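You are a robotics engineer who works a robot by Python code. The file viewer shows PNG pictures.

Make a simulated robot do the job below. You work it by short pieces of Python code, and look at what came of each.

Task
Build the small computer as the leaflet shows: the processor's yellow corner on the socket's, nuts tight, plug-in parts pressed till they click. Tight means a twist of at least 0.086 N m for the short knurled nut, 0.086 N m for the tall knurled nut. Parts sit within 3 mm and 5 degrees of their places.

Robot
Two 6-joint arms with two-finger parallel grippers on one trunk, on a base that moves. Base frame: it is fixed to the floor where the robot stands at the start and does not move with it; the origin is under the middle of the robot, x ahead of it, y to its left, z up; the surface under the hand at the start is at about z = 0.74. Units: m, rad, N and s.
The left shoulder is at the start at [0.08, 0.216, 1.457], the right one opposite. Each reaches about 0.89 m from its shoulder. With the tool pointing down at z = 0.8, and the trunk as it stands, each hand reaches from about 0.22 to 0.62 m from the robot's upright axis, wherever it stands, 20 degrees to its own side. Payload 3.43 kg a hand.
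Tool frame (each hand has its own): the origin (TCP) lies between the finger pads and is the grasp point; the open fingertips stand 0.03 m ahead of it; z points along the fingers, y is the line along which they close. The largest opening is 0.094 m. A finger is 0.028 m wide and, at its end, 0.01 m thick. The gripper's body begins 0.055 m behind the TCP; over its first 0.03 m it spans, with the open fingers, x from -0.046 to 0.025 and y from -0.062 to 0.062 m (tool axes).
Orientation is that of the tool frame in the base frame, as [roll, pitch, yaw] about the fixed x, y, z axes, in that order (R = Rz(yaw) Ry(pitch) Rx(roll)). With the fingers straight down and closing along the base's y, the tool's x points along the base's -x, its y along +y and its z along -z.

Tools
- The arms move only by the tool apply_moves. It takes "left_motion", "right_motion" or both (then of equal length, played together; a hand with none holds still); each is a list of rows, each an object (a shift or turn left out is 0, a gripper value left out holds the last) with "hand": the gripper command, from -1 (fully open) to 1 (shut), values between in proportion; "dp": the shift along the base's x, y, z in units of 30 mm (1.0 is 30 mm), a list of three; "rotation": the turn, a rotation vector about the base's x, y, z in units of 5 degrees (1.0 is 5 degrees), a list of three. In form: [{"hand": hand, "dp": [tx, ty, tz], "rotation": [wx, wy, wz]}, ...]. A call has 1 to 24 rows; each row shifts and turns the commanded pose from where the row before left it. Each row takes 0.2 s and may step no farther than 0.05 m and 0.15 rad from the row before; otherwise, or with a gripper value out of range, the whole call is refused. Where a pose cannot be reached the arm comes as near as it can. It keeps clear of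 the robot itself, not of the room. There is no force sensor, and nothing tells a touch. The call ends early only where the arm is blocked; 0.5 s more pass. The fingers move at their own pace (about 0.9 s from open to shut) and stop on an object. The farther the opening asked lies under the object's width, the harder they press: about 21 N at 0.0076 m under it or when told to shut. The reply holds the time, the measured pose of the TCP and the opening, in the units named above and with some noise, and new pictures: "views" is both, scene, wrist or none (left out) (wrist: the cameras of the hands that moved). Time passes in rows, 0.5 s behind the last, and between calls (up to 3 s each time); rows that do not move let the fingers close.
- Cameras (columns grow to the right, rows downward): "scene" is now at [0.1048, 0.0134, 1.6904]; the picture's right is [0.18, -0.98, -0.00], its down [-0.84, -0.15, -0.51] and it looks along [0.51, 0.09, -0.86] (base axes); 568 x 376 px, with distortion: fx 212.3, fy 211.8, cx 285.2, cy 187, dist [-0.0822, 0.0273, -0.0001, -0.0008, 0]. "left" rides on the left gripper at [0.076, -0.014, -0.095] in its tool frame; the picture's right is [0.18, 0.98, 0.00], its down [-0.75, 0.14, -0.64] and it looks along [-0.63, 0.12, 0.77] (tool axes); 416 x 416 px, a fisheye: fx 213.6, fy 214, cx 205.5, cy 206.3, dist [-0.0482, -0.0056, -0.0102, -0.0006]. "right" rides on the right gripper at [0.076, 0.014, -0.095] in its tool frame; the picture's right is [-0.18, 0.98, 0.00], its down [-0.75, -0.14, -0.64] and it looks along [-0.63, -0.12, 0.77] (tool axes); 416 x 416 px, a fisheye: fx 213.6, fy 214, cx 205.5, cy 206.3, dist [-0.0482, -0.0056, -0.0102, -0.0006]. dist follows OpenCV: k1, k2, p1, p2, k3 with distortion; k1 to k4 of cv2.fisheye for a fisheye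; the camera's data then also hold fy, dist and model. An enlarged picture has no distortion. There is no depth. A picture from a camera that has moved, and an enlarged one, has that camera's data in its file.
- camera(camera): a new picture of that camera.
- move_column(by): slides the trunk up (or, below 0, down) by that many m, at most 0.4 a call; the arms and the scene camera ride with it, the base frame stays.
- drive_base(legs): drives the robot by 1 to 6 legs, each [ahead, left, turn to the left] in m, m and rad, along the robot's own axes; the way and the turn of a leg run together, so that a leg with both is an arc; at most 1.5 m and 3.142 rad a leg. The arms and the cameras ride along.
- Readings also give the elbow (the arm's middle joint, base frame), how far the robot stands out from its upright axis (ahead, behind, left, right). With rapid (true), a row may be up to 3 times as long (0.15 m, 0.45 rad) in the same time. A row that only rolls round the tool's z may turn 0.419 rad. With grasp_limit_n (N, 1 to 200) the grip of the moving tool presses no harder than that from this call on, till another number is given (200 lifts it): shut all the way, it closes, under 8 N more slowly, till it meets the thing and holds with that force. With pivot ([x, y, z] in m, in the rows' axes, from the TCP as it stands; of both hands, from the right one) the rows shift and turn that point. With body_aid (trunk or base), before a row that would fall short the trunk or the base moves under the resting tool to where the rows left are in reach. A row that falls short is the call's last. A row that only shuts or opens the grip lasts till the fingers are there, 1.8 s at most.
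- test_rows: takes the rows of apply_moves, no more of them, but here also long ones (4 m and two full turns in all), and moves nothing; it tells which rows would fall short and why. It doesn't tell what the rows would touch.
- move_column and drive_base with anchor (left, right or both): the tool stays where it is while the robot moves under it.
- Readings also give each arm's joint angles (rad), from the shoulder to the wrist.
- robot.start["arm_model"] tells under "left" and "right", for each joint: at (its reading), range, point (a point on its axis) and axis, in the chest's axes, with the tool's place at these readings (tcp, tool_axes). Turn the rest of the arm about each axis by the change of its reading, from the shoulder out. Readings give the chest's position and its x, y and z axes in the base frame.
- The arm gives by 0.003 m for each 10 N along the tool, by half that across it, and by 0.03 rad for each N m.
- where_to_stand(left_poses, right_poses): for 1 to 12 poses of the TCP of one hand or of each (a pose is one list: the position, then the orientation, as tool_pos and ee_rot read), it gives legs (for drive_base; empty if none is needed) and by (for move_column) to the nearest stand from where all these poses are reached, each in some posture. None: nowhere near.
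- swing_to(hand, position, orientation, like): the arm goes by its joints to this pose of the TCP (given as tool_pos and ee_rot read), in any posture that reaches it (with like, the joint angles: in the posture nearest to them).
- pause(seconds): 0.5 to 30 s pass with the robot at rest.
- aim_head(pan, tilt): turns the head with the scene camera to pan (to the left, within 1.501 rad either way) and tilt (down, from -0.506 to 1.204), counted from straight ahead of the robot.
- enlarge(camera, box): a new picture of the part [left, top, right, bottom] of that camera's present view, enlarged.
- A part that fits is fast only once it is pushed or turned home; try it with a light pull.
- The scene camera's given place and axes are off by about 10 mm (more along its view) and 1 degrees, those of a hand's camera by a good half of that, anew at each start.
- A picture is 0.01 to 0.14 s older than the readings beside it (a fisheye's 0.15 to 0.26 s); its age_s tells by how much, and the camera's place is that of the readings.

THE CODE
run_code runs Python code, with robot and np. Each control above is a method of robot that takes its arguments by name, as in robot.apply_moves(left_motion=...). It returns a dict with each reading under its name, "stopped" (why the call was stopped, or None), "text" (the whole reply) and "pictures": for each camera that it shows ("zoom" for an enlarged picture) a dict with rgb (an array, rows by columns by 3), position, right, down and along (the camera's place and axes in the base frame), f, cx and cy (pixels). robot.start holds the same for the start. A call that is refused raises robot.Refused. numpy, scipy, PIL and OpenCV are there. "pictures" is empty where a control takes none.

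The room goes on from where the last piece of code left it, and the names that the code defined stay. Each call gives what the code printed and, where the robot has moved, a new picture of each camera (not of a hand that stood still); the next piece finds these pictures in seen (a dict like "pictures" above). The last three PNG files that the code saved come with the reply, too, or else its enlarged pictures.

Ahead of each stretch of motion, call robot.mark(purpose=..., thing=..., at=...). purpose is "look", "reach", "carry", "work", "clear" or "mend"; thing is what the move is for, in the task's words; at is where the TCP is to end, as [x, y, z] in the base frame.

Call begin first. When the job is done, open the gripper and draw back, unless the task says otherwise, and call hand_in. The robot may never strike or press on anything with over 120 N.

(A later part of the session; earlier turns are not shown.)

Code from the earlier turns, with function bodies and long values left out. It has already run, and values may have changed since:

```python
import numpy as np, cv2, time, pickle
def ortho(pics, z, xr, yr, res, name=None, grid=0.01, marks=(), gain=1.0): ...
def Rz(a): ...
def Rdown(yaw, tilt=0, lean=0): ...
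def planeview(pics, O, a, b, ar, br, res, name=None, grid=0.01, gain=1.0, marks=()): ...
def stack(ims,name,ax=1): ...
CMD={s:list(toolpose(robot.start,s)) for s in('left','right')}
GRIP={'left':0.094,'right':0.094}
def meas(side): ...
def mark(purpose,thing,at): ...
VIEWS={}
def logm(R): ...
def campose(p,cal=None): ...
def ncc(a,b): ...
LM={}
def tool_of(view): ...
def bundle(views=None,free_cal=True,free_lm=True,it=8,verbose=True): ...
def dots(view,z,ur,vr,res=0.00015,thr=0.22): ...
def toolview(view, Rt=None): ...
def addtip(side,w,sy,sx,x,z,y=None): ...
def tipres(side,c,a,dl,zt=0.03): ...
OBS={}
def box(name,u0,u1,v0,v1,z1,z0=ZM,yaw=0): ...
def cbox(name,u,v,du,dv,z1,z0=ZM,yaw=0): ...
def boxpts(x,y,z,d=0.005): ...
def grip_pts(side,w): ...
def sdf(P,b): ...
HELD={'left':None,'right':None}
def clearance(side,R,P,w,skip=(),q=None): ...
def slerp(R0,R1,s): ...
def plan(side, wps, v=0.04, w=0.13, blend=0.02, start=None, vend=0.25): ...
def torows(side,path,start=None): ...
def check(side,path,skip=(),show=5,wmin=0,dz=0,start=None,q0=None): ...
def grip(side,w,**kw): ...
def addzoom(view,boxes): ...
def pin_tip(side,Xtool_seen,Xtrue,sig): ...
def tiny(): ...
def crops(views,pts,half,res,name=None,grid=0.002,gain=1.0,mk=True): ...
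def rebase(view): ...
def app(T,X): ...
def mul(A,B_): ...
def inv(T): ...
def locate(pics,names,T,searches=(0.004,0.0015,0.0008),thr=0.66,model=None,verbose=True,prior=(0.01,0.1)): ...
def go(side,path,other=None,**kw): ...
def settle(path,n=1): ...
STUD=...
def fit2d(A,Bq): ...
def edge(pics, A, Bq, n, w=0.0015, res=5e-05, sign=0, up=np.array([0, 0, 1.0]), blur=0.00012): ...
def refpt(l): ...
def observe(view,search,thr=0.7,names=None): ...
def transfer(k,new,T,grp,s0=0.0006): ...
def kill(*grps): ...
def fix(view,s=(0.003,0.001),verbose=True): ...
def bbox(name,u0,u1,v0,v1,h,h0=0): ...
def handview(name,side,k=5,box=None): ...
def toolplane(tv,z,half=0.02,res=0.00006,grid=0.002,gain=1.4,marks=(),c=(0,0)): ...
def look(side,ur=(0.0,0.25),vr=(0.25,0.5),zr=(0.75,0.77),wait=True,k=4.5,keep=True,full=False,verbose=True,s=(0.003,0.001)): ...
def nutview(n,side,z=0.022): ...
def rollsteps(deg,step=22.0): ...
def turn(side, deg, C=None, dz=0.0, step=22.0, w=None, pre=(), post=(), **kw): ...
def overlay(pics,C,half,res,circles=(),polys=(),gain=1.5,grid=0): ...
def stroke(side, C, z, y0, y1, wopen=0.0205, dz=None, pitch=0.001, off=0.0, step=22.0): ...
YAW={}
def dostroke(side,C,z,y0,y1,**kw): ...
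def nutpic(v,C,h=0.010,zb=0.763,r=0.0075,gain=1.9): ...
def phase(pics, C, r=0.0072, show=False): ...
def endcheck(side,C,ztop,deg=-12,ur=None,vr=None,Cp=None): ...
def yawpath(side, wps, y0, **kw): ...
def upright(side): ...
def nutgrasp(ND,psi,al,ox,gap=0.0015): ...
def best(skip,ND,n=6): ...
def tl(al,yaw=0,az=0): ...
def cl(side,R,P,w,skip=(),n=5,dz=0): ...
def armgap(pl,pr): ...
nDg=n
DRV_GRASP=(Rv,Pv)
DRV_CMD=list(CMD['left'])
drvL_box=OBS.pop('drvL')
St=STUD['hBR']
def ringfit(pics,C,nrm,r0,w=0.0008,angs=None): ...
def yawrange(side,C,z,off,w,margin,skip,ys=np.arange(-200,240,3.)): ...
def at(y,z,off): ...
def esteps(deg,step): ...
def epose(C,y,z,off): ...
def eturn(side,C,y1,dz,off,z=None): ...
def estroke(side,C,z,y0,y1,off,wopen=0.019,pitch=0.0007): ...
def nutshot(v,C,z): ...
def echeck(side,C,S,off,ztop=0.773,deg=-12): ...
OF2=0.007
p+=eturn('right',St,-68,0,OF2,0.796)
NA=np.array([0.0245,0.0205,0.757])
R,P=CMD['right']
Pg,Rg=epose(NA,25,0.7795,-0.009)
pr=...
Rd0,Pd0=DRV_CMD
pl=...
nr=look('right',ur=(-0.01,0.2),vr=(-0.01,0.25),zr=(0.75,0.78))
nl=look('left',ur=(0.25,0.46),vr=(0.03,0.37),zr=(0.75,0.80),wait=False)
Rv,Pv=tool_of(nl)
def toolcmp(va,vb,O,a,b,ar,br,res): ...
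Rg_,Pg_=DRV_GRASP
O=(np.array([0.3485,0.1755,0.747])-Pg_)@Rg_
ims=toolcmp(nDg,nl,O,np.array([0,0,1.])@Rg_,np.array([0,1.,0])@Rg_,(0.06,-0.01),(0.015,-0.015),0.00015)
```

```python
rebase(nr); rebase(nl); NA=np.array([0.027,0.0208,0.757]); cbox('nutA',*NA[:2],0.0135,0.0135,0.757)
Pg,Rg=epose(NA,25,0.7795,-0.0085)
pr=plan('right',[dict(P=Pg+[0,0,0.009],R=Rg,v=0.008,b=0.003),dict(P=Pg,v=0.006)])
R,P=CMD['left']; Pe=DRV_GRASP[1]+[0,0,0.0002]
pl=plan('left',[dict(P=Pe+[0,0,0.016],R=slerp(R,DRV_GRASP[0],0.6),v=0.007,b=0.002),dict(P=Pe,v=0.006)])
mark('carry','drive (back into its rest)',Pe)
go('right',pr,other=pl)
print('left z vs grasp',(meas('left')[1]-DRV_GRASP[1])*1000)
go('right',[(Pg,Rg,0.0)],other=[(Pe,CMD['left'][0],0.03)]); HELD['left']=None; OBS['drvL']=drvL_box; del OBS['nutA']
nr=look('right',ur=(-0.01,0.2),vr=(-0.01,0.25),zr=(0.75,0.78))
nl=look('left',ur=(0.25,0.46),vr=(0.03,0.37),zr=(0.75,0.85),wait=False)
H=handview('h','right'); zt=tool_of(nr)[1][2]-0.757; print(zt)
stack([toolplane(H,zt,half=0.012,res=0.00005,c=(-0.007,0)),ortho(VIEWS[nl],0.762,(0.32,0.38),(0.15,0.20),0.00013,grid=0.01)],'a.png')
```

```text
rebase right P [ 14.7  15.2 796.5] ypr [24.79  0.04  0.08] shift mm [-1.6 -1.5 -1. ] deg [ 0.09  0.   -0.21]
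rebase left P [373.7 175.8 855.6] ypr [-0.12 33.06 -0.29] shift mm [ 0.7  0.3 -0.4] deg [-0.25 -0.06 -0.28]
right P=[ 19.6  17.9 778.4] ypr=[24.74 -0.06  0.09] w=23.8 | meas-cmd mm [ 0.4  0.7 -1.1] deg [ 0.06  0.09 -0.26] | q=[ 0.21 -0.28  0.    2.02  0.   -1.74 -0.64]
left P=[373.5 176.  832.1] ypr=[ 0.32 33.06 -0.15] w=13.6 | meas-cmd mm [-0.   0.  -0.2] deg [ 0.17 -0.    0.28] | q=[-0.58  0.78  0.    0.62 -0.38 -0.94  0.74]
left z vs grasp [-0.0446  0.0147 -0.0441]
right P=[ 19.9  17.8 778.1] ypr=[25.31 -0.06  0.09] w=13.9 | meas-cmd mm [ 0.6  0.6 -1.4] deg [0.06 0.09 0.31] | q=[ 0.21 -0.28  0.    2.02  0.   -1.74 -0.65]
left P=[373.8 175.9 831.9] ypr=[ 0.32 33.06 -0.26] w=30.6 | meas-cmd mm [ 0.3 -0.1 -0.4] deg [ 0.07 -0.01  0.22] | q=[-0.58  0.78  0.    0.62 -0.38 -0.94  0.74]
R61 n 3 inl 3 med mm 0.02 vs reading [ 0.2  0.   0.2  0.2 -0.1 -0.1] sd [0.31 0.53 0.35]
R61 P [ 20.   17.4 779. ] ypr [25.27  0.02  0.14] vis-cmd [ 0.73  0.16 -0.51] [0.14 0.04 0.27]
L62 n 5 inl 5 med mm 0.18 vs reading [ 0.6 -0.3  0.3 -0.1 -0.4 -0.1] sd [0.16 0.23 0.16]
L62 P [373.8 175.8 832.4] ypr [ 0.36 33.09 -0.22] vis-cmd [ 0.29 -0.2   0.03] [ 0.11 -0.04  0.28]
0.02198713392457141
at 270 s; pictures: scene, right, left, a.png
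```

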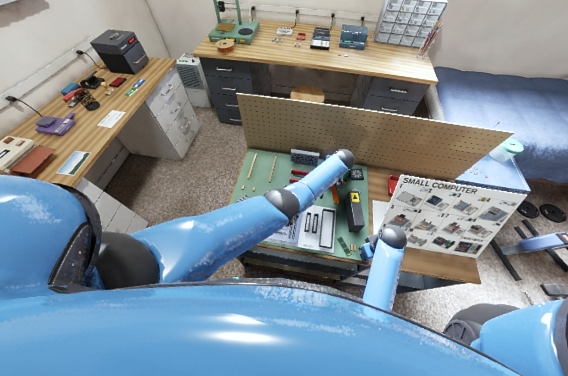

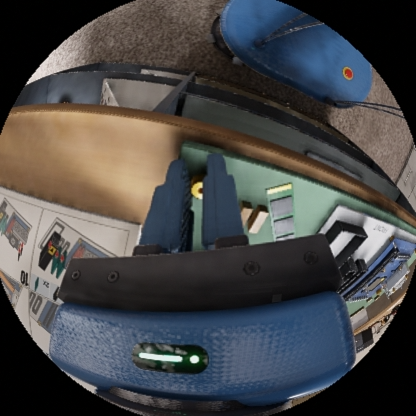

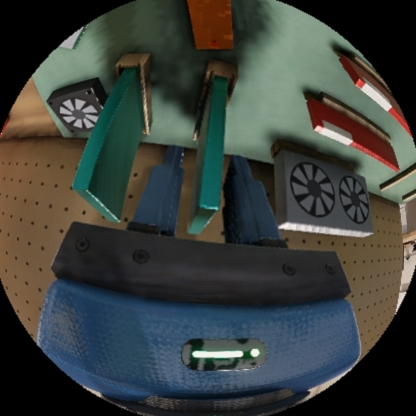

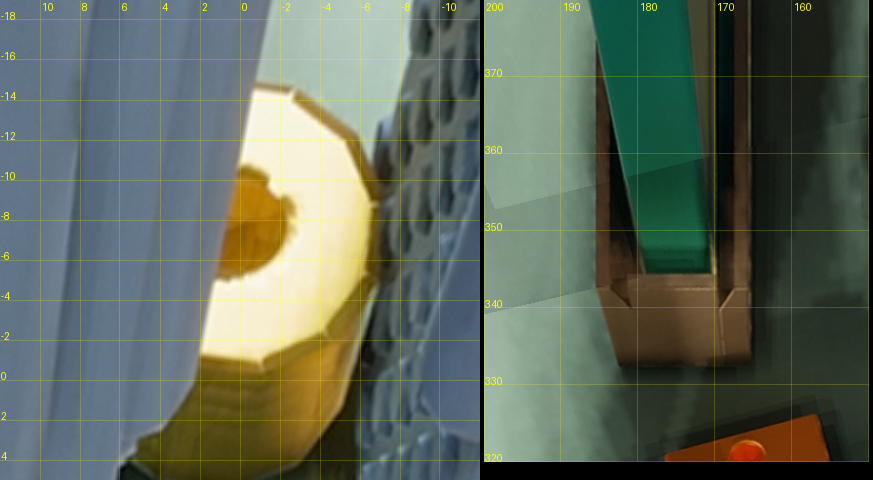

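```python
rebase(nr); rebase(nl); nut_in=np.array([-0.00785,0.0001,0.0323]); St=STUD['hFR']
HELD['right']=boxpts((-0.005,0.005),(-0.005,0.005),(-0.01,0))+nut_in
R,P=CMD['left']; PLP=np.array([0.135,0.55,0.848])
pl=plan('left',[dict(P=P-R[:,2]*0.07+[0,0,0.01],v=0.025,b=0.02),dict(P=[0.25,0.40,0.885],R=tl(18,-25),b=0.05),dict(P=PLP,R=tl(4,-50),w=0.075)],v=0.04)
check('left',pl)
R,P=CMD['right']; Rt=Rdown(95); Pt=St+[0,0,0.003]-Rt@nut_in
pr=settle(plan('right',[dict(P=P+[0,0.002,0.04],R=Rdown(35),v=0.02,b=0.015),dict(P=Pt+[0,-0.03,0.018],R=Rdown(88),b=0.02),dict(P=Pt+[0,0,0.008],R=Rt,b=0.004,v=0.015),dict(P=Pt,v=0.008)],v=0.028))
check('right',pr,wmin=0.0139); armgap(pl,pr)
```

```text
rebase right P [ 20.   17.4 779. ] ypr [25.27  0.02  0.14] shift mm [ 0.7  0.2 -0.5] deg [0.14 0.04 0.27]
rebase left P [373.8 175.8 832.4] ypr [ 0.36 33.09 -0.22] shift mm [ 0.3 -0.2  0. ] deg [ 0.11 -0.04  0.28]
rows 16 unreached [] q end [ 0.14  0.02  0.    1.94  0.01 -1.89 -1.01] min q4 0.73 min q6 -1.89
 clear: ['f-/drvL 10.1@3', 'f+/drvL 10.5@0', 'f-/hs 24.9@15', 'f-/drvR 25.7@0', 'f+/hs 33.8@15']
rows 17 unreached [] q end [-0.69 -0.05  0.    1.89  0.   -1.84 -0.97] min q4 1.89 min q6 -1.90
 clear: ['held/studhFR 3.0@15', 'held/table 3.9@0', 'f-/slotR 5.1@15', 'held/slotR 6.0@15', 'f-/table 6.2@0']
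arm gap 111 mm at row 10
at 270 s; pictures: none, as the robot has not moved
```

```python
mark('carry','short knurled nut',Pt-[0,0,0.009])
go('right',pr,other=pl); YAW['right']=95
nr=look('right',ur=(0.0,0.19),vr=(0.2,0.42)); R9,P9=tool_of(nr); print('nut - stud',(P9+R9@nut_in-St)*1000)
nl=look('left',ur=(0.0,0.3),vr=(0.25,0.6),zr=(0.75,0.79),wait=False,full=True); nLP=nl
H=handview('h','right'); top=P9+R9@(nut_in-[0,0,0.01])
stack([toolplane(H,0.0223,half=0.012,res=0.00005,c=(-0.007,0)),ortho(VIEWS[nl],0.763,(0.0,0.22),(0.26,0.6),0.00046,grid=0.02)],'a.png')
```

```text
right P=[ 30.  282.1 808.4] ypr=[94.52 -0.34 -0.09] w=13.9 | meas-cmd mm [0.  0.3 2.1] deg [-0.34 -0.12 -0.48] | q=[-0.69 -0.05  0.    1.89 -0.   -1.85 -0.96]
left P=[135.  549.  849.1] ypr=[-50.1    2.75   3.36] w=77.6 | meas-cmd mm [ 0.  -1.   1.1] deg [ 0.05 -0.34 -0.02] | q=[ 0.14  0.02  0.    1.95  0.01 -1.9  -1.01]
R63 n 7 inl 7 med mm 0.05 vs reading [ 0.5  0.5 -0.4  0.  -0.2  0.3] sd [0.17 0.18 0.22]
R63 P [ 30.2 282.3 807.4] ypr [94.55 -0.3  -0.09] vis-cmd [0.26 0.47 1.13] [-0.29 -0.11 -0.45]
nut - stud [0.384  0.3082 4.0855]
scene [ -1.75   1.32 -16.09  -4.29  10.52  -5.64] +- [0.51 0.59 0.51 0.64 0.57 0.53]
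left [ 0.36  4.21  2.83 -0.21  1.58  6.65] +- [0.11 0.14 0.14 0.36 0.47 0.48]
right [ 4.07  0.39  0.23 -0.79  2.95 -8.76] +- [0.14 0.16 0.16 0.47 0.5  0.51]
R63 n 7 inl 7 med mm 0.03 vs reading [ 0.6  0.6 -0.3  0.1 -0.2  0.4] sd [0.21 0.23 0.26]
L64 n 12 inl 12 med mm 0.06 vs reading [ 0.1  0.5  0.2 -0.1  0.4  0.8] sd [0.29 0.28 0.25]
L64 P [134.9 550.  849.1] ypr [-50.04   2.76   3.3 ] vis-cmd [-0.06  0.02  1.1 ] [ 0.   -0.3   0.04]
at 275 s; pictures: scene, right, left, a.png
```

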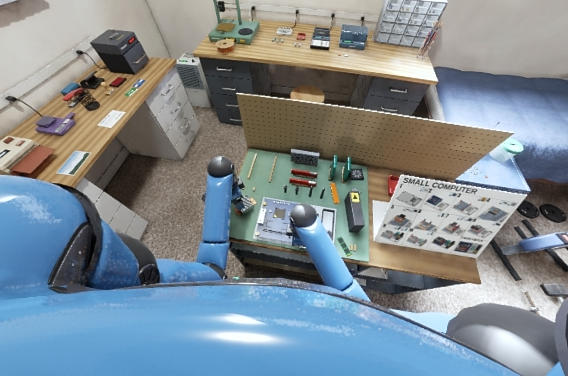

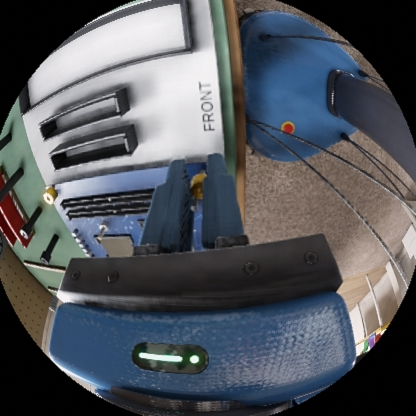

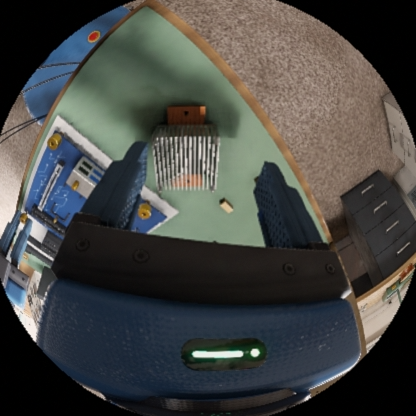

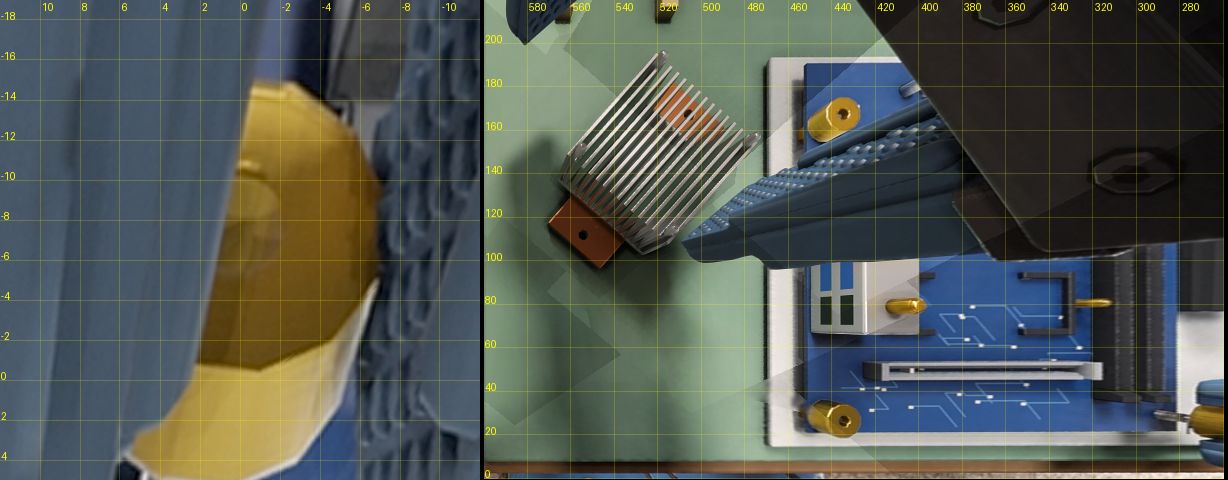

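```python
rebase(nr); rebase(nl); Cs=St.copy()
Rt=Rdown(95); Pt=St+[0,0,-0.0062]-Rt@nut_in
go('right',plan('right',[dict(P=Pt+[0,0,0.0072],R=Rt,v=0.003,b=0.0005),dict(P=Pt,v=0.004)]))
print('z over command',(meas('right')[1]-Pt)*1000)
mark('work','short knurled nut',Pt); HELD['right']=None
p=eturn('right',Cs,4,-0.0003,-0.00785); check('right',p,wmin=0.0145,skip=['studhFR']); 
nr=look('right',ur=(0.0,0.19),vr=(0.2,0.42)); R9,P9=tool_of(nr); err=P9+R9@nut_in-St; print('nut - stud',err*1000)
if err[2]<-0.004:
    go('right',p); YAW['right']=4
    nr=look('right',ur=(0.0,0.15),vr=(0.2,0.42)); R9,P9=tool_of(nr); print('nut - stud',(P9+R9@nut_in-St)*1000)
stack([nutpic(nr,St),nutshot(nr,St,0.7758)],'a.png')
```

```text
rebase right P [ 30.3 282.3 807.6] ypr [94.56 -0.3  -0.09] shift mm [0.3 0.6 1.3] deg [-0.29 -0.11 -0.44]
rebase left P [134.9 550.  849.1] ypr [-50.04   2.76   3.3 ] shift mm [-0.1  0.   1.1] deg [ 0.   -0.3   0.04]
right P=[ 29.  281.3 797.4] ypr=[95.5   0.23 -0.09] w=13.9 | meas-cmd mm [-1.  -0.5  0.3] deg [ 0.24 -0.07  0.5 ] | q=[-0.69 -0.05  0.    1.87  0.   -1.81 -0.98]
z over command [-0.9974 -0.4517  0.3   ]
rows 8 unreached [] q end [-0.72 -0.06  0.    1.87  0.   -1.81  0.65] min q4 1.87 min q6 -1.81
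 clear: ['f+/slotR 2.1@7', 'f-/slotR 3.8@0', 'f+/board 3.8@7', 'f-/board 3.8@7', 'f+/slotL 7.0@7']
R65 n 7 inl 7 med mm 0.02 vs reading [ 0.6  0.8  0.7  0.6 -0.4  0.6] sd [0.17 0.18 0.21]
R65 P [ 30.1 281.6 798.3] ypr [95.53  0.28 -0.04] vis-cmd [ 0.1  -0.16  1.23] [ 0.28 -0.01  0.53]
nut - stud [ 0.0298 -0.0089 -4.9331]
right P=[ 20.5 288.9 798.1] ypr=[ 4.1   0.29 -0.03] w=13.2 | meas-cmd mm [-0.9 -0.2  1.3] deg [-0.01 -0.29  0.1 ] | q=[-0.72 -0.06  0.    1.87 -0.   -1.81  0.65]
R66 n 16 inl 16 med mm 0.06 vs reading [ 1.5 -0.  -0.3  0.4 -0.5 -0.7] sd [0.14 0.16 0.16]
R66 P [ 21.9 288.9 798. ] ypr [4.04 0.4  0.11] vis-cmd [ 0.54 -0.18  1.21] [ 0.13 -0.39  0.05]
nut - stud [ 0.7576  0.0016 -5.2354]
at 279 s; pictures: scene, right, left, a.png
```

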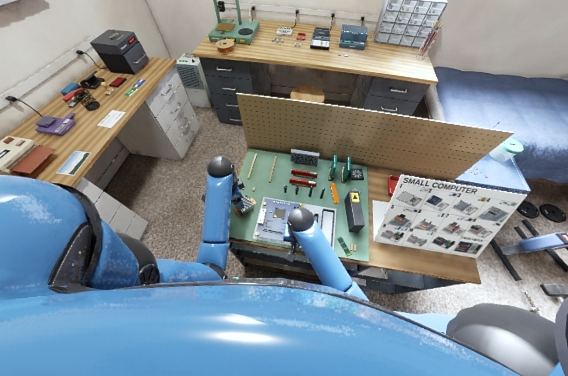

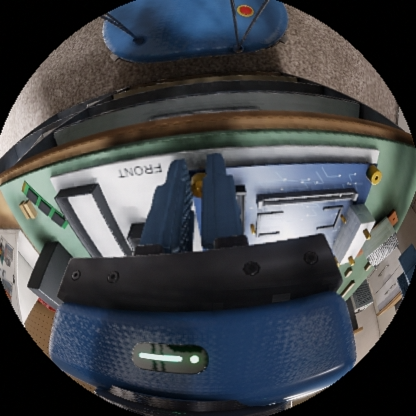

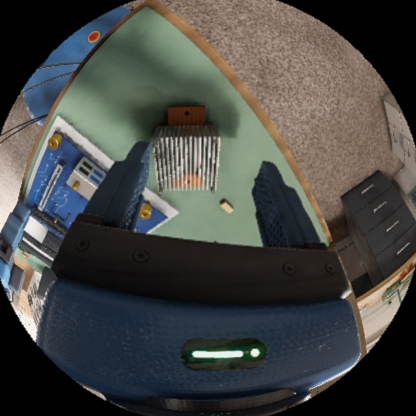

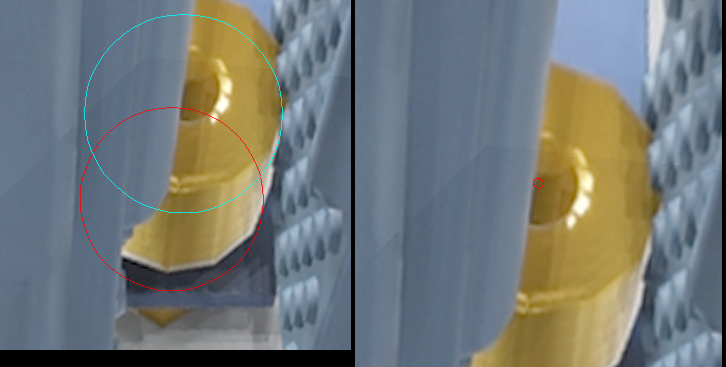

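```python
OFF=-0.010; Cs=St+[-0.0003,0,0]
print([(int(a),int(b)) for a,b in yawrange('right',St,0.797,OFF,0.019,0.0015,['studhFR','board'],np.arange(-20,120,3.))])
R,P=CMD['right']; Pq,Rq=epose(Cs,4,0.7968,OFF)
go('right',[(P,R,0.019),(Pq,Rq,0.019)])
for i in range(7):
    r=estroke('right',Cs,0.7968-0.0002*i,101,-3,OFF)
    if r.get('stopped'): break
nr=look('right',ur=(0.0,0.15),vr=(0.2,0.42)); R9,P9=tool_of(nr); print('stud in tool',(St-P9)@R9*1000)
stack([nutpic(nr,St),nutshot(nr,St,0.7743)],'a.png')
```

```text
[(-5, 103)]
right P=[ 19.1 287.1 796.1] ypr=[4.27 0.11 0.21] w=19.1 | meas-cmd mm [ 0.2 -1.8 -0.7] deg [ 0.21 -0.1   0.27] | q=[-0.73 -0.07  0.    1.88  0.   -1.81  0.65]
right P=[ 18.9 290.3 797.7] ypr=[-2.83  0.34 -0.26] w=13.4 | meas-cmd mm [-0.   0.2  1.1] deg [-0.28 -0.33  0.17] | q=[-0.74 -0.06  0.    1.87 -0.01 -1.81  0.78]
right P=[ 18.7 290.3 797.5] ypr=[-2.72 -0.   -0.21] w=14.0 | meas-cmd mm [-0.2  0.2  1.1] deg [-0.21  0.01  0.28] | q=[-0.73 -0.06  0.    1.87 -0.   -1.81  0.78]
right P=[ 18.7 290.3 797.6] ypr=[-2.72 -0.   -0.21] w=14.0 | meas-cmd mm [-0.2  0.2  1.4] deg [-0.21  0.01  0.28] | q=[-0.73 -0.06  0.    1.87 -0.   -1.81  0.78]
right P=[ 18.8 290.3 797.7] ypr=[-2.83  0.11 -0.21] w=13.3 | meas-cmd mm [-0.1  0.2  1.7] deg [-0.21 -0.1   0.17] | q=[-0.73 -0.06  0.    1.87 -0.   -1.81  0.78]
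right P=[ 17.  289.8 796.6] ypr=[-2.89 -0.17  0.15] w=13.2 | meas-cmd mm [-1.9 -0.3  0.8] deg [0.16 0.16 0.11] | q=[-0.73 -0.06  0.    1.87  0.   -1.81  0.78]
right P=[ 17.8 289.4 797.2] ypr=[-2.95 -0.   -0.21] w=13.9 | meas-cmd mm [-1.1 -0.7  1.6] deg [-0.21  0.01  0.05] | q=[-0.73 -0.06  0.    1.87 -0.   -1.82  0.78]
right P=[ 17.5 289.9 796.2] ypr=[-2.83  0.34 -0.03] w=13.9 | meas-cmd mm [-1.4 -0.3  0.8] deg [-0.05 -0.34  0.17] | q=[-0.74 -0.06  0.    1.88 -0.01 -1.81  0.78]
R67 n 20 inl 19 med mm 0.05 vs reading [ 0.8  0.3 -0.   0.1  0.4  0.4] sd [0.13 0.14 0.14]
R67 P [ 18.9 290.  796.2] ypr [-2.81  0.35 -0.09] vis-cmd [-0.05 -0.15  0.79] [-0.11 -0.35  0.19]
stud in tool [-10.1902   0.1699  25.2528]
at 322 s; pictures: scene, right, a.png
```

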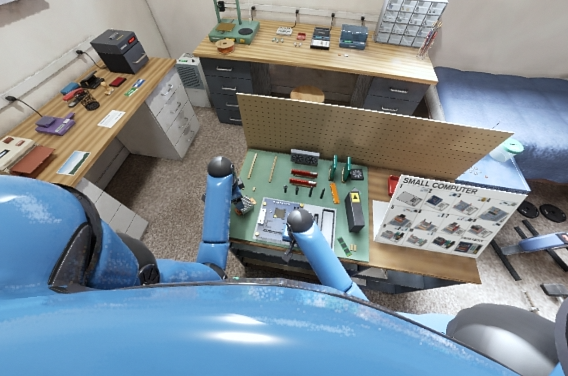

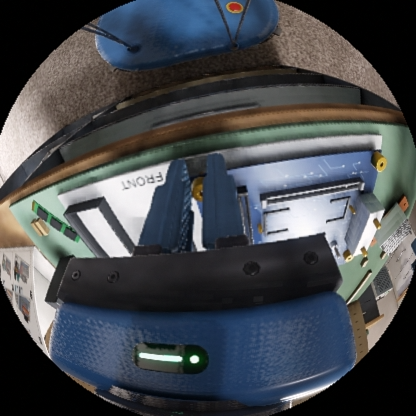

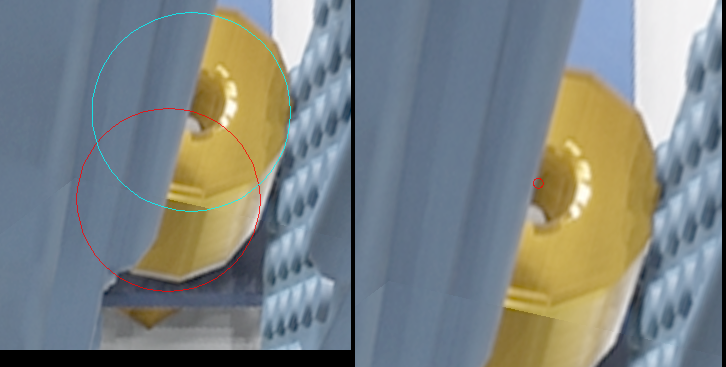

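```python
import io,contextlib
with contextlib.redirect_stdout(io.StringIO()) as f_:
    for i in range(6):
        r=estroke('right',Cs,0.7958-0.0001*i,101,-3,OFF)
        if r.get('stopped'): break
print('\n'.join(f_.getvalue().split('\n')[-3:]))
OF2=-0.0075; print([(int(a),int(b)) for a,b in yawrange('right',St,0.796,OF2,0.019,0.0015,['studhFR','board'],np.arange(-20,120,3.))])
R,P=CMD['right']; zc=P[2]
ys=np.linspace(-3,88,12)[1:]
p=[(P,R,0.019)]+[epose(Cs,y,zc,OFF+(OF2-OFF)*np.clip((y-3)/25,0,1))+(0.019,) for y in ys]
check('right',p,skip=['studhFR']); p.append(p[-1][:2]+(0.0,)); YAW['right']=88
p+=eturn('right',Cs,24,0,OF2,zc); go('right',p); YAW['right']=24
t,nr=echeck('right',Cs,St,OF2)
```

```text
right P=[ 15.2 290.1 797.1] ypr=[-3.12 -0.    0.09] w=13.2 | meas-cmd mm [-3.8  0.   1.9] deg [ 0.09 -0.   -0.12] | q=[-0.73 -0.07  0.    1.88  0.   -1.81  0.79]
right P=[ 15.5 290.1 796.9] ypr=[-3.18 -0.29  0.03] w=13.2 | meas-cmd mm [-3.4 -0.   1.8] deg [ 0.05  0.28 -0.18] | q=[-0.73 -0.07  0.    1.88  0.   -1.81  0.79]

[(4, 94)]
rows 12 unreached [] q end [-0.69 -0.06  0.    1.86  0.   -1.8  -0.84] min q4 1.86 min q6 -1.80
 clear: ['f+/board 2.1@0', 'f-/board 2.1@2', 'f+/slotR 2.9@0', 'f-/slotR 3.9@11', 'f+/slotL 5.6@0']
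right P=[ 20.1 285.8 796.4] ypr=[23.7   0.23 -0.26] w=13.3 | meas-cmd mm [-1.9 -0.8  1.3] deg [-0.15 -0.32 -0.3 ] | q=[-0.72 -0.07  0.    1.88 -0.01 -1.81  0.31]
R68 P [ 21.2 286.  797.2] ypr [23.67  0.15 -0.06] vis-cmd [-0.9  -0.56  2.06] [ 0.01 -0.16 -0.33]
right P=[ 18.7 287.6 797.4] ypr=[11.44  0.11  0.15] w=13.3 | meas-cmd mm [-2.8 -0.4  2.3] deg [ 0.17 -0.08 -0.56] | q=[-0.72 -0.07  0.    1.88  0.   -1.81  0.52]
R69 P [ 20.4 287.6 797.1] ypr [11.37  0.37  0.21] vis-cmd [-1.19 -0.44  2.04] [ 0.28 -0.32 -0.63]
facet phase [0.87 0.48] [19.64  0.43] turned -11.2 of -12.0
at 366 s; pictures: scene, right, a.png
```

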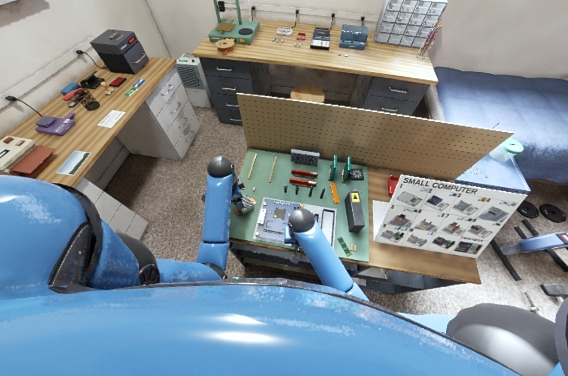

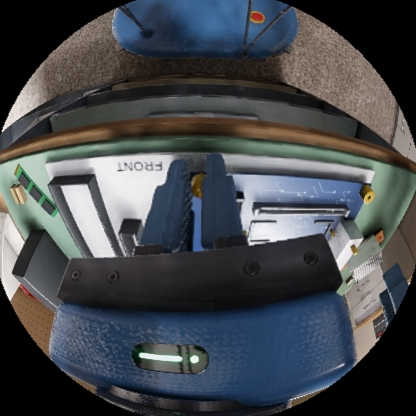

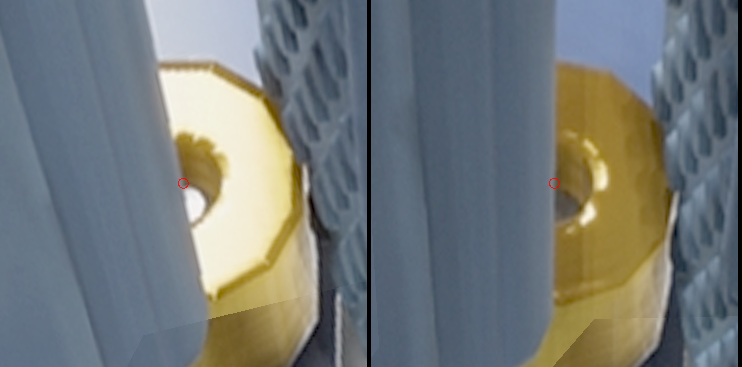

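```python
rebase(nr); YAW['right']=11.4
def laststroke(z=0.7957):
    R,P=CMD['right']; ya=YAW['right']; ys=np.linspace(ya,88,11)[1:]; d0=P-epose(St,ya,z,OF2)[0]
    p=[(P,R,0.019)]+[(epose(St,y,z,OF2)[0]+d0*max(0,1-(i+1)/5),Rdown(y),0.019) for i,y in enumerate(ys)]
    p.append(p[-1][:2]+(0.0,)); YAW['right']=88
    p+=eturn('right',St,24,0,OF2,z); go('right',p); YAW['right']=24
    return echeck('right',St,St,OF2)
t,nr=laststroke()
```

```text
rebase right P [ 20.4 287.6 797.1] ypr [11.37  0.37  0.21] shift mm [-1.2 -0.4  2. ] deg [ 0.28 -0.32 -0.63]
right P=[ 20.9 285.2 795.2] ypr=[24.34 -0.46 -0.32] w=13.0 | meas-cmd mm [-1.5 -1.4 -0.5] deg [-0.48  0.29  0.34] | q=[-0.72 -0.06  0.    1.87 -0.   -1.82  0.29]
R70 P [ 21.6 286.1 795.1] ypr [24.38 -0.39 -0.19] vis-cmd [-0.74 -0.49 -0.61] [-0.34  0.28  0.38]
right P=[ 18.8 286.7 795.4] ypr=[12.82 -0.63  0.03] w=13.3 | meas-cmd mm [-3.1 -1.3 -0.3] deg [-0.1   0.62  0.82] | q=[-0.72 -0.06  0.    1.87  0.   -1.82  0.5 ]
R71 P [ 20.8 287.5 795.3] ypr [12.66 -0.52  0.08] vis-cmd [-1.09 -0.51 -0.45] [-0.04  0.52  0.66]
facet phase [15.01  0.61] [7.94 0.41] turned -7.1 of -12.0
at 373 s; pictures: scene, a.png
```

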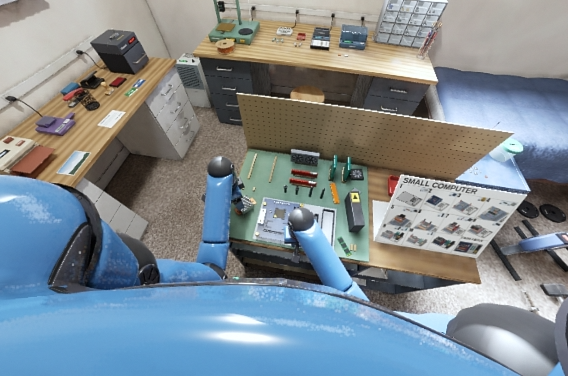

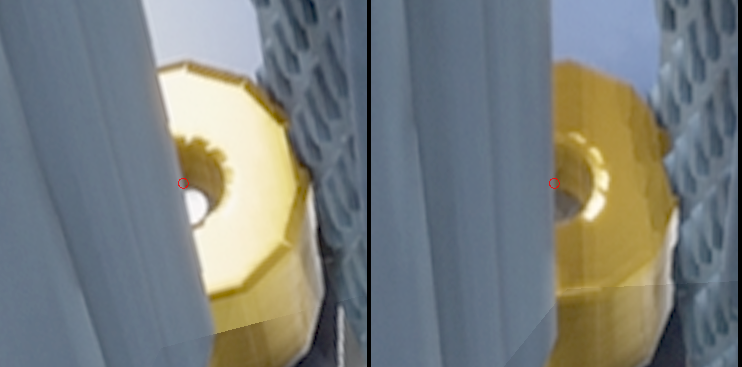

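```python
t,nr=laststroke(0.7960)
```

```text
right P=[ 19.6 285.8 796.5] ypr=[24.39 -0.34 -0.55] w=14.0 | meas-cmd mm [-2.8 -0.7  0.5] deg [-0.64  0.09  0.39] | q=[-0.72 -0.06  0.    1.87 -0.01 -1.82  0.3 ]
R72 P [ 21.4 286.2 796. ] ypr [24.28 -0.23 -0.45] vis-cmd [-0.9  -0.32  0.05] [-0.51  0.03  0.28]
right P=[ 20.4 287.9 795.8] ypr=[12.42 -0.29 -0.38] w=13.2 | meas-cmd mm [-1.5 -0.1 -0.2] deg [-0.43  0.2   0.42] | q=[-0.72 -0.06  0.    1.87 -0.   -1.82  0.51]
R73 P [ 21.2 287.8 795.9] ypr [12.39 -0.24 -0.28] vis-cmd [-0.62 -0.19 -0.05] [-0.32  0.18  0.39]
facet phase [3.54 0.5 ] [3.26 0.4 ] turned -0.3 of -12.0
at 379 s; pictures: scene, a.png
```

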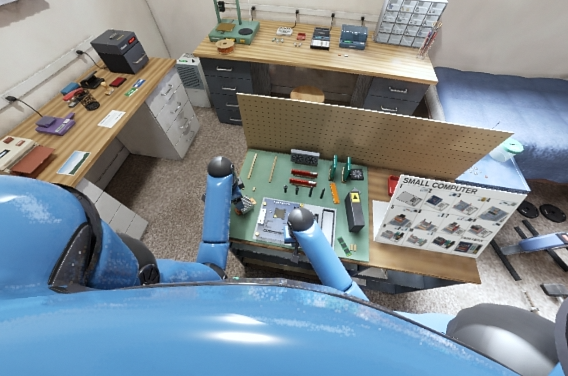

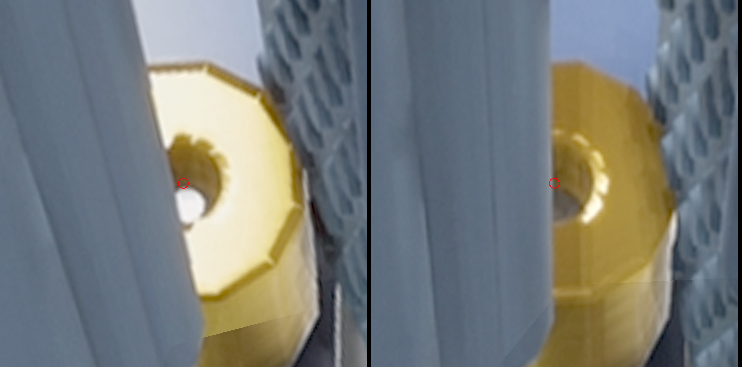

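```python
cbox('nFR',*St[:2],0.0135,0.0135,0.7735); del OBS['studhFR']
e=bundle(verbose=False)
ims=[ortho(VIEWS[v],0.7485,(0.0,0.09),(0.045,0.145),0.00019,grid=0.005) for v in('R59','R42','L1')]
ims2=[ortho(VIEWS[v],0.766,(0.06,0.10),(0.315,0.43),0.00015,grid=0.005,gain=1.3) for v in('R67','L8')]
stack([np.concatenate(ims,1),np.concatenate(ims2,1)],'a.png',0)
for k in('ssd1','ssd2','ssd3','cputri','covB','covF','matBR'): print(k,np.round(LM[k]['X']*1000,1),len(LM[k]['obs']))
for v in('R59','R42','L1','R67','L8','R2','L41'): print(v,np.round(campose(VIEWS[v][0])[1]*1000))
```

```text
ssd1 [ 70.8 114.  749. ] 17
ssd2 [ 47.6  98.8 748.8] 17
ssd3 [ 20.6  81.  747.8] 17
cputri [297.9  77.2 751.8] 5
covB [324.  166.3 754.4] 8
covF [232.6 141.6 754.5] 13
matBR [461.2   0.9 746.8] 10
R59 [-61.   0. 892.]
R42 [ 36.  83. 959.]
L1 [  61.  406. 1084.]
R67 [-56. 312. 891.]
L8 [ 17. 426. 885.]
R2 [ 244.   79. 1007.]
L41 [229. 161. 923.]
at 379 s; pictures: a.png
```

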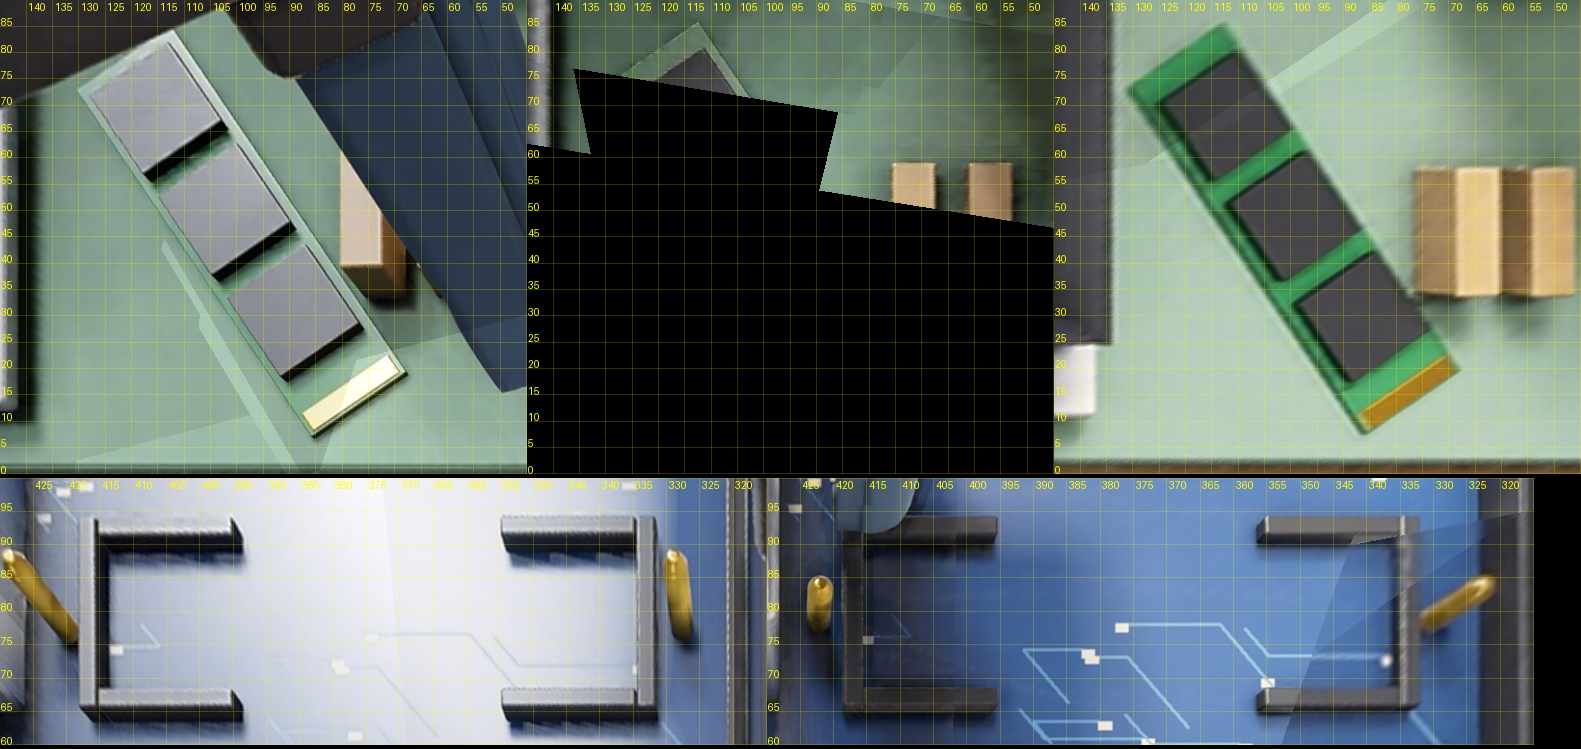

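```python
rebase(nr)
box('blk3',0.033,0.0585,0.068,0.0765,0.757); box('blk4',0.033,0.0585,0.054,0.062,0.757); box('tray',0.011,0.201,0.140,0.4605,0.7527)
SC=np.array([0.0458,0.0991,0.7478]); SY=34.0; av=Rz(SY)[:,0]
Rg=Rdown(SY); Pg=np.r_[(SC+av*0.011)[:2],0.7468+0.0305]
R,P=CMD['right']; GRIP['right']=0.02
p=[(P,R,0.02)]+settle(plan('right',[dict(P=P+[0,0,0.035],v=0.02,b=0.012),dict(P=Pg+[-0.003,0.02,0.045],R=Rg,w=0.027,b=0.02),dict(P=Pg+[0,0,0.016],v=0.015)],v=0.035))
check('right',p); cl('right',Rg,Pg,0.027,skip=['table'])
mark('reach','storage card',Pg)
go('right',p); YAW['right']=SY
nr=look('right',ur=(-0.01,0.16),vr=(0.03,0.27),zr=(0.745,0.77),k=5.5)
def rview(v,C,yaw,ar,nr_,res,grid=0.005,gain=1.3,marks=()):
    Rr=Rz(yaw); return planeview(VIEWS[v] if isinstance(v,str) else v,C,Rr[:,0],Rr[:,1],ar,nr_,res,grid=grid,gain=gain,marks=marks)
stack([rview(nr,SC,SY,(0.045,-0.045),(0.035,-0.035),0.0001)],'a.png')
```

```text
rebase right P [ 20.8 287.7 796. ] ypr [12.38 -0.26 -0.3 ] shift mm [-1.1 -0.4  0. ] deg [-0.35  0.19  0.38]
rows 13 unreached [] q end [-0.13 -0.19  0.    1.98 -0.   -1.79 -0.47] min q4 1.86 min q6 -1.92
 clear: ['f+/nFR 1.9@0', 'f-/nFR 2.1@0', 'f+/board 2.8@0', 'f-/board 3.0@0', 'f+/slotR 4.5@0']
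q [-0.13 -0.19  0.    1.93 -0.   -1.74 -0.47] err 0.0 ['f-/blk3 1.4', 'rail/psu 4.4', 'f+/tray 7.4', 'body/psu 9.3', 'f+/frP 13.4']
right P=[ 54.  104.  793.4] ypr=[33.67 -0.06  0.03] w=27.0 | meas-cmd mm [-0.9 -1.3  0.1] deg [-0.    0.07 -0.33] | q=[-0.13 -0.19  0.    1.99  0.   -1.8  -0.46]
R74 n 15 inl 15 med mm 0.08 vs reading [ 0.6 -0.4 -0.5  0.  -0.2 -0.2] sd [0.23 0.29 0.31]
R74 P [ 54.5 104.2 793.6] ypr [33.64  0.    0.03] vis-cmd [-0.37 -1.01  0.28] [ 0.02  0.01 -0.36]
at 383 s; pictures: scene, right, a.png
```

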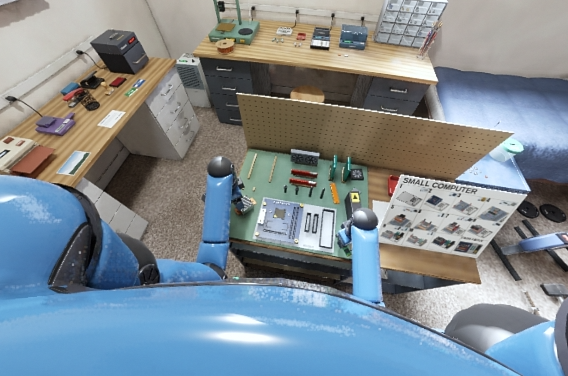

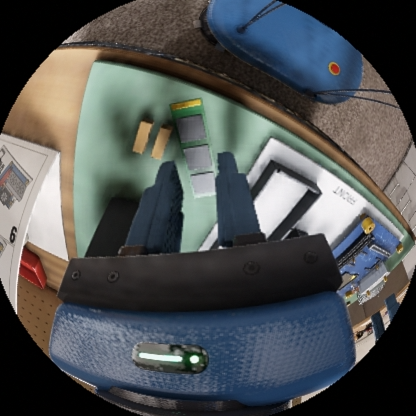

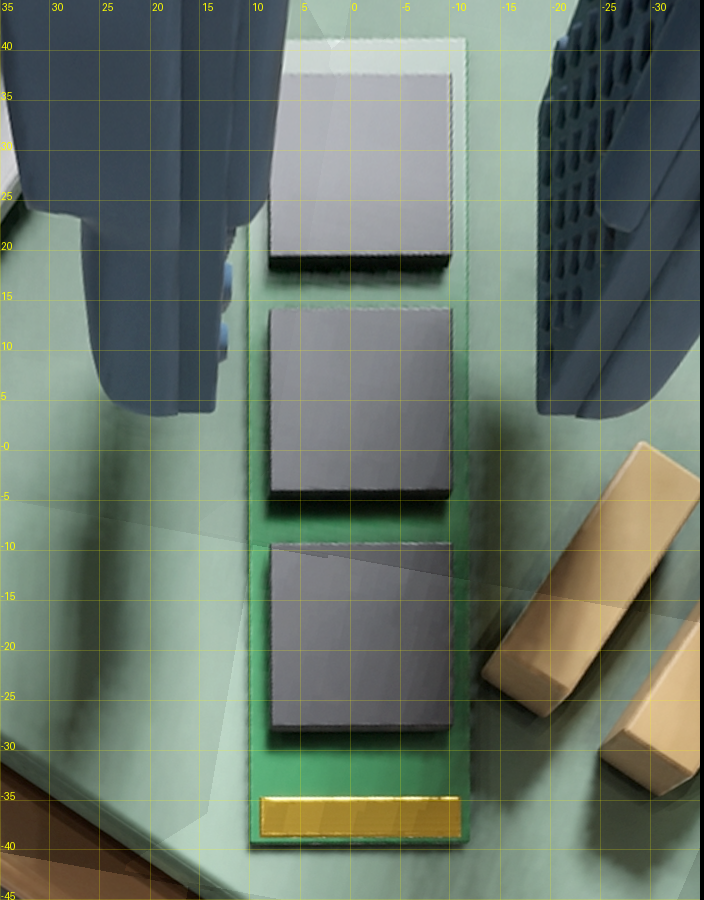

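```python
rebase(nr); SY=34.2; Rr=Rz(SY); av,nv=Rr[:,0],Rr[:,1]; SC=SC+Rz(34)@np.array([0.00095,-0.0008,0])
Rg=Rdown(SY); Pg=np.r_[(SC+av*0.0095)[:2],0.7764]
go('right',plan('right',[dict(P=Pg+[0,0,0.011],R=Rg,v=0.006,b=0.002),dict(P=Pg,v=0.005)]))
nr=look('right',ur=(-0.01,0.16),vr=(0.03,0.27),zr=(0.745,0.77),k=5.5); R9,P9=tool_of(nr); print('card in tool',(SC-P9)@R9*1000)
a=rview(nr,SC,SY,(0.03,-0.03),(0.032,-0.032),0.0001)
stack([a],'a.png')
```

```text
rebase right P [ 54.5 104.2 793.6] ypr [33.64  0.    0.03] shift mm [-0.4 -1.   0.3] deg [ 0.02  0.01 -0.36]
right P=[ 55.6 105.1 779.7] ypr=[34.13 -0.06  0.09] w=27.0 | meas-cmd mm [0.8 0.8 3.3] deg [ 0.04  0.1  -0.07] | q=[-0.13 -0.19  0.    1.94  0.   -1.75 -0.47]
R75 n 13 inl 13 med mm 0.05 vs reading [-0.3 -1.2 -0.9 -0.1 -0.2  0.6] sd [0.23 0.33 0.31]
R75 P [ 55.5 104.  778.5] ypr [34.11  0.03  0.07] vis-cmd [ 0.58 -0.29  2.15] [ 0.07  0.02 -0.09]
card in tool [ 9.8308  0.516  30.7454]
at 385 s; pictures: scene, right, a.png
```

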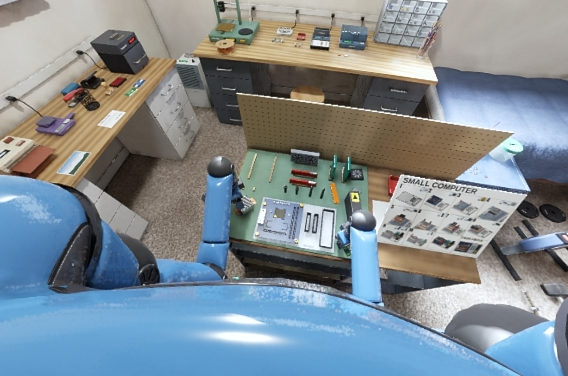

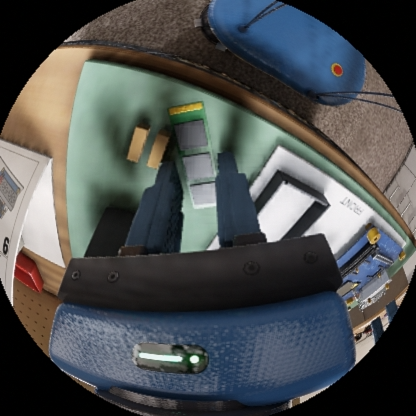

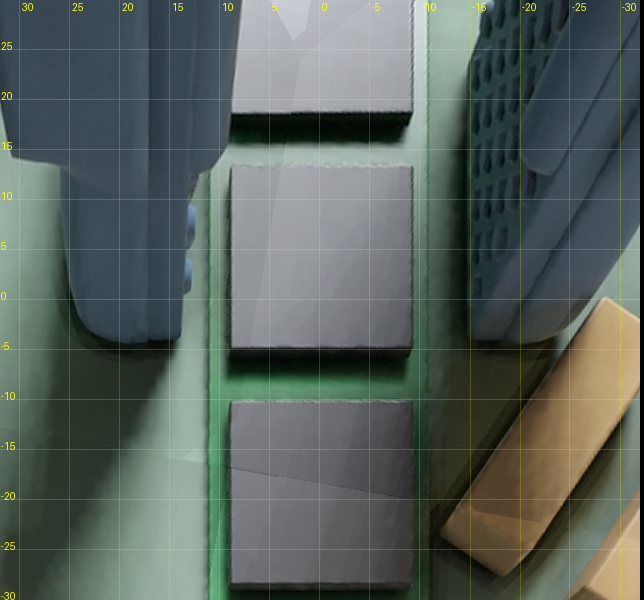

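```python
R,P=CMD['right']; P=P+[0,0,0.0012]
go('right',[(P,R,0.027),(P,R,0.0)]); kill('ssd*')
nr=look('right',ur=(-0.01,0.16),vr=(0.03,0.27),zr=(0.745,0.77),k=5.5); R9,P9=tool_of(nr); print('card in tool',(SC-P9)@R9*1000)
stack([rview(nr,SC,SY,(0.045,-0.045),(0.028,-0.028),0.00011)],'a.png')
```

```text
right P=[ 56.1 105.2 779.7] ypr=[34.71  0.06 -0.09] w=21.1 | meas-cmd mm [1.3 0.9 2.1] deg [-0.04 -0.1   0.51] | q=[-0.13 -0.19  0.    1.94  0.   -1.75 -0.48]
R76 n 12 inl 12 med mm 0.05 vs reading [ 0.1 -0.8 -0.7 -0.  -0.  -0.6] sd [0.23 0.34 0.32]
R76 P [ 55.9 103.7 779. ] ypr [34.69  0.07 -0.03] vis-cmd [ 1.06 -0.61  1.44] [ 0.02 -0.07  0.49]
card in tool [10.0617  1.1958 31.2255]
at 386 s; pictures: scene, right, a.png
```

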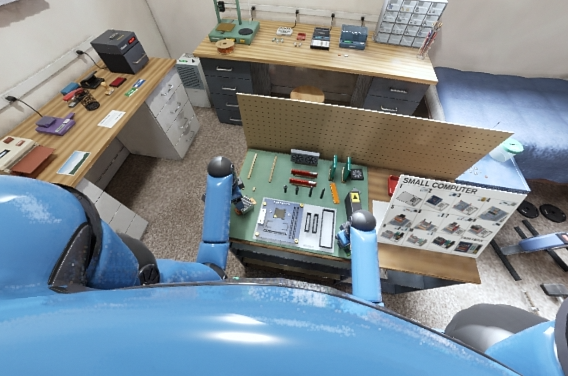

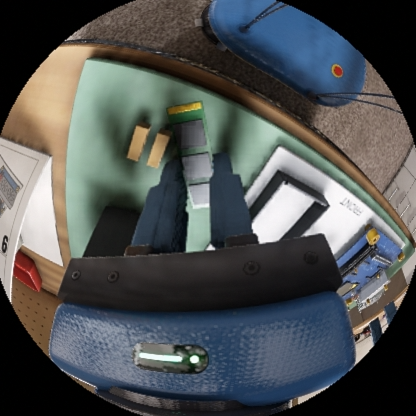

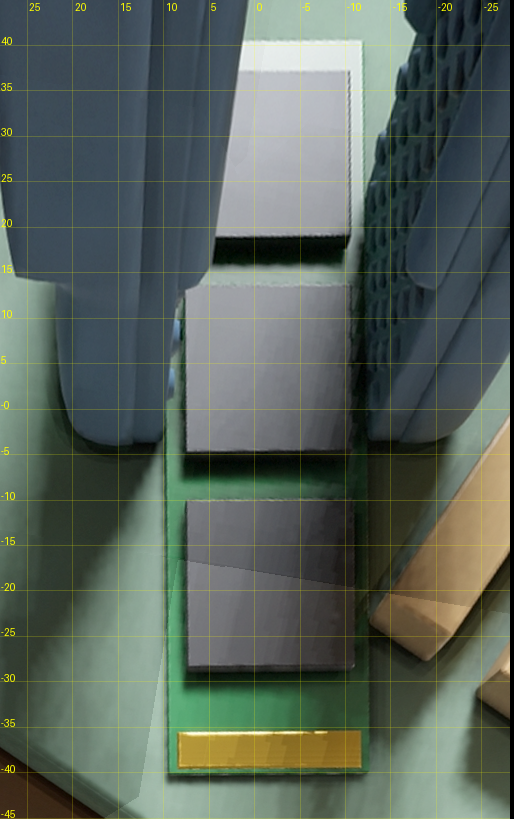

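```python
R,P=CMD['right']; P1=P+av*0.009+nv*0.0016+[0,0,0.0012]; P2=P+nv*0.0016+av*0.0002
print([cl('right',R,x+[0.001,-0.0006,0.0012],w,skip=['table'],n=3) for x,w in((P1,0.027),(P2,0.027))])
mark('work','storage card',P1)
p=plan('right',[dict(P=P1,v=0.005)])+[(P1,R,0.027)]
go('right',p)
go('right',plan('right',[dict(P=P2+[0,0,0.0012],v=0.005)])+[(P2+[0,0,-0.0003],R,0.027)])
nr=look('right',ur=(-0.01,0.16),vr=(0.03,0.27),zr=(0.745,0.77),k=5.5); R9,P9=tool_of(nr)
SC2=SC+av*0.009+nv*0.0004; print('card in tool',(SC2-P9)@R9*1000)
stack([rview(nr,SC2,SY,(0.045,-0.045),(0.03,-0.03),0.00011)],'a.png')
```

```text
q [-0.14 -0.17  0.    1.92 -0.   -1.75 -0.46] err 0.0 ['f+/tray 2.6', 'rail/psu 7.0', 'f-/blk3 8.4']
q [-0.13 -0.19  0.    1.94 -0.   -1.75 -0.47] err 0.0 ['f-/blk3 1.3', 'rail/psu 5.8', 'f+/tray 7.6']
[None, None]
right P=[ 60.8 111.4 778.9] ypr=[34.71 -0.06 -0.09] w=27.1 | meas-cmd mm [-0.6  0.7  0.1] deg [-0.11 -0.    0.51] | q=[-0.14 -0.17  0.    1.93 -0.   -1.75 -0.46]
right P=[ 54.7 106.2 780. ] ypr=[34.71 -0.06 -0.09] w=27.0 | meas-cmd mm [0.5 0.5 2.7] deg [-0.11 -0.    0.51] | q=[-0.13 -0.19  0.    1.94  0.   -1.75 -0.47]
R77 n 12 inl 12 med mm 0.05 vs reading [ 0.1 -0.9 -0.6  0.1  0.  -0.5] sd [0.23 0.35 0.32]
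R77 P [ 54.9 105.3 778.9] ypr [34.68  0.07 -0.06] vis-cmd [ 0.76 -0.48  1.59] [-0.   -0.09  0.48]
card in tool [ 1.1035 -0.333  31.0844]
at 389 s; pictures: scene, right, a.png
```

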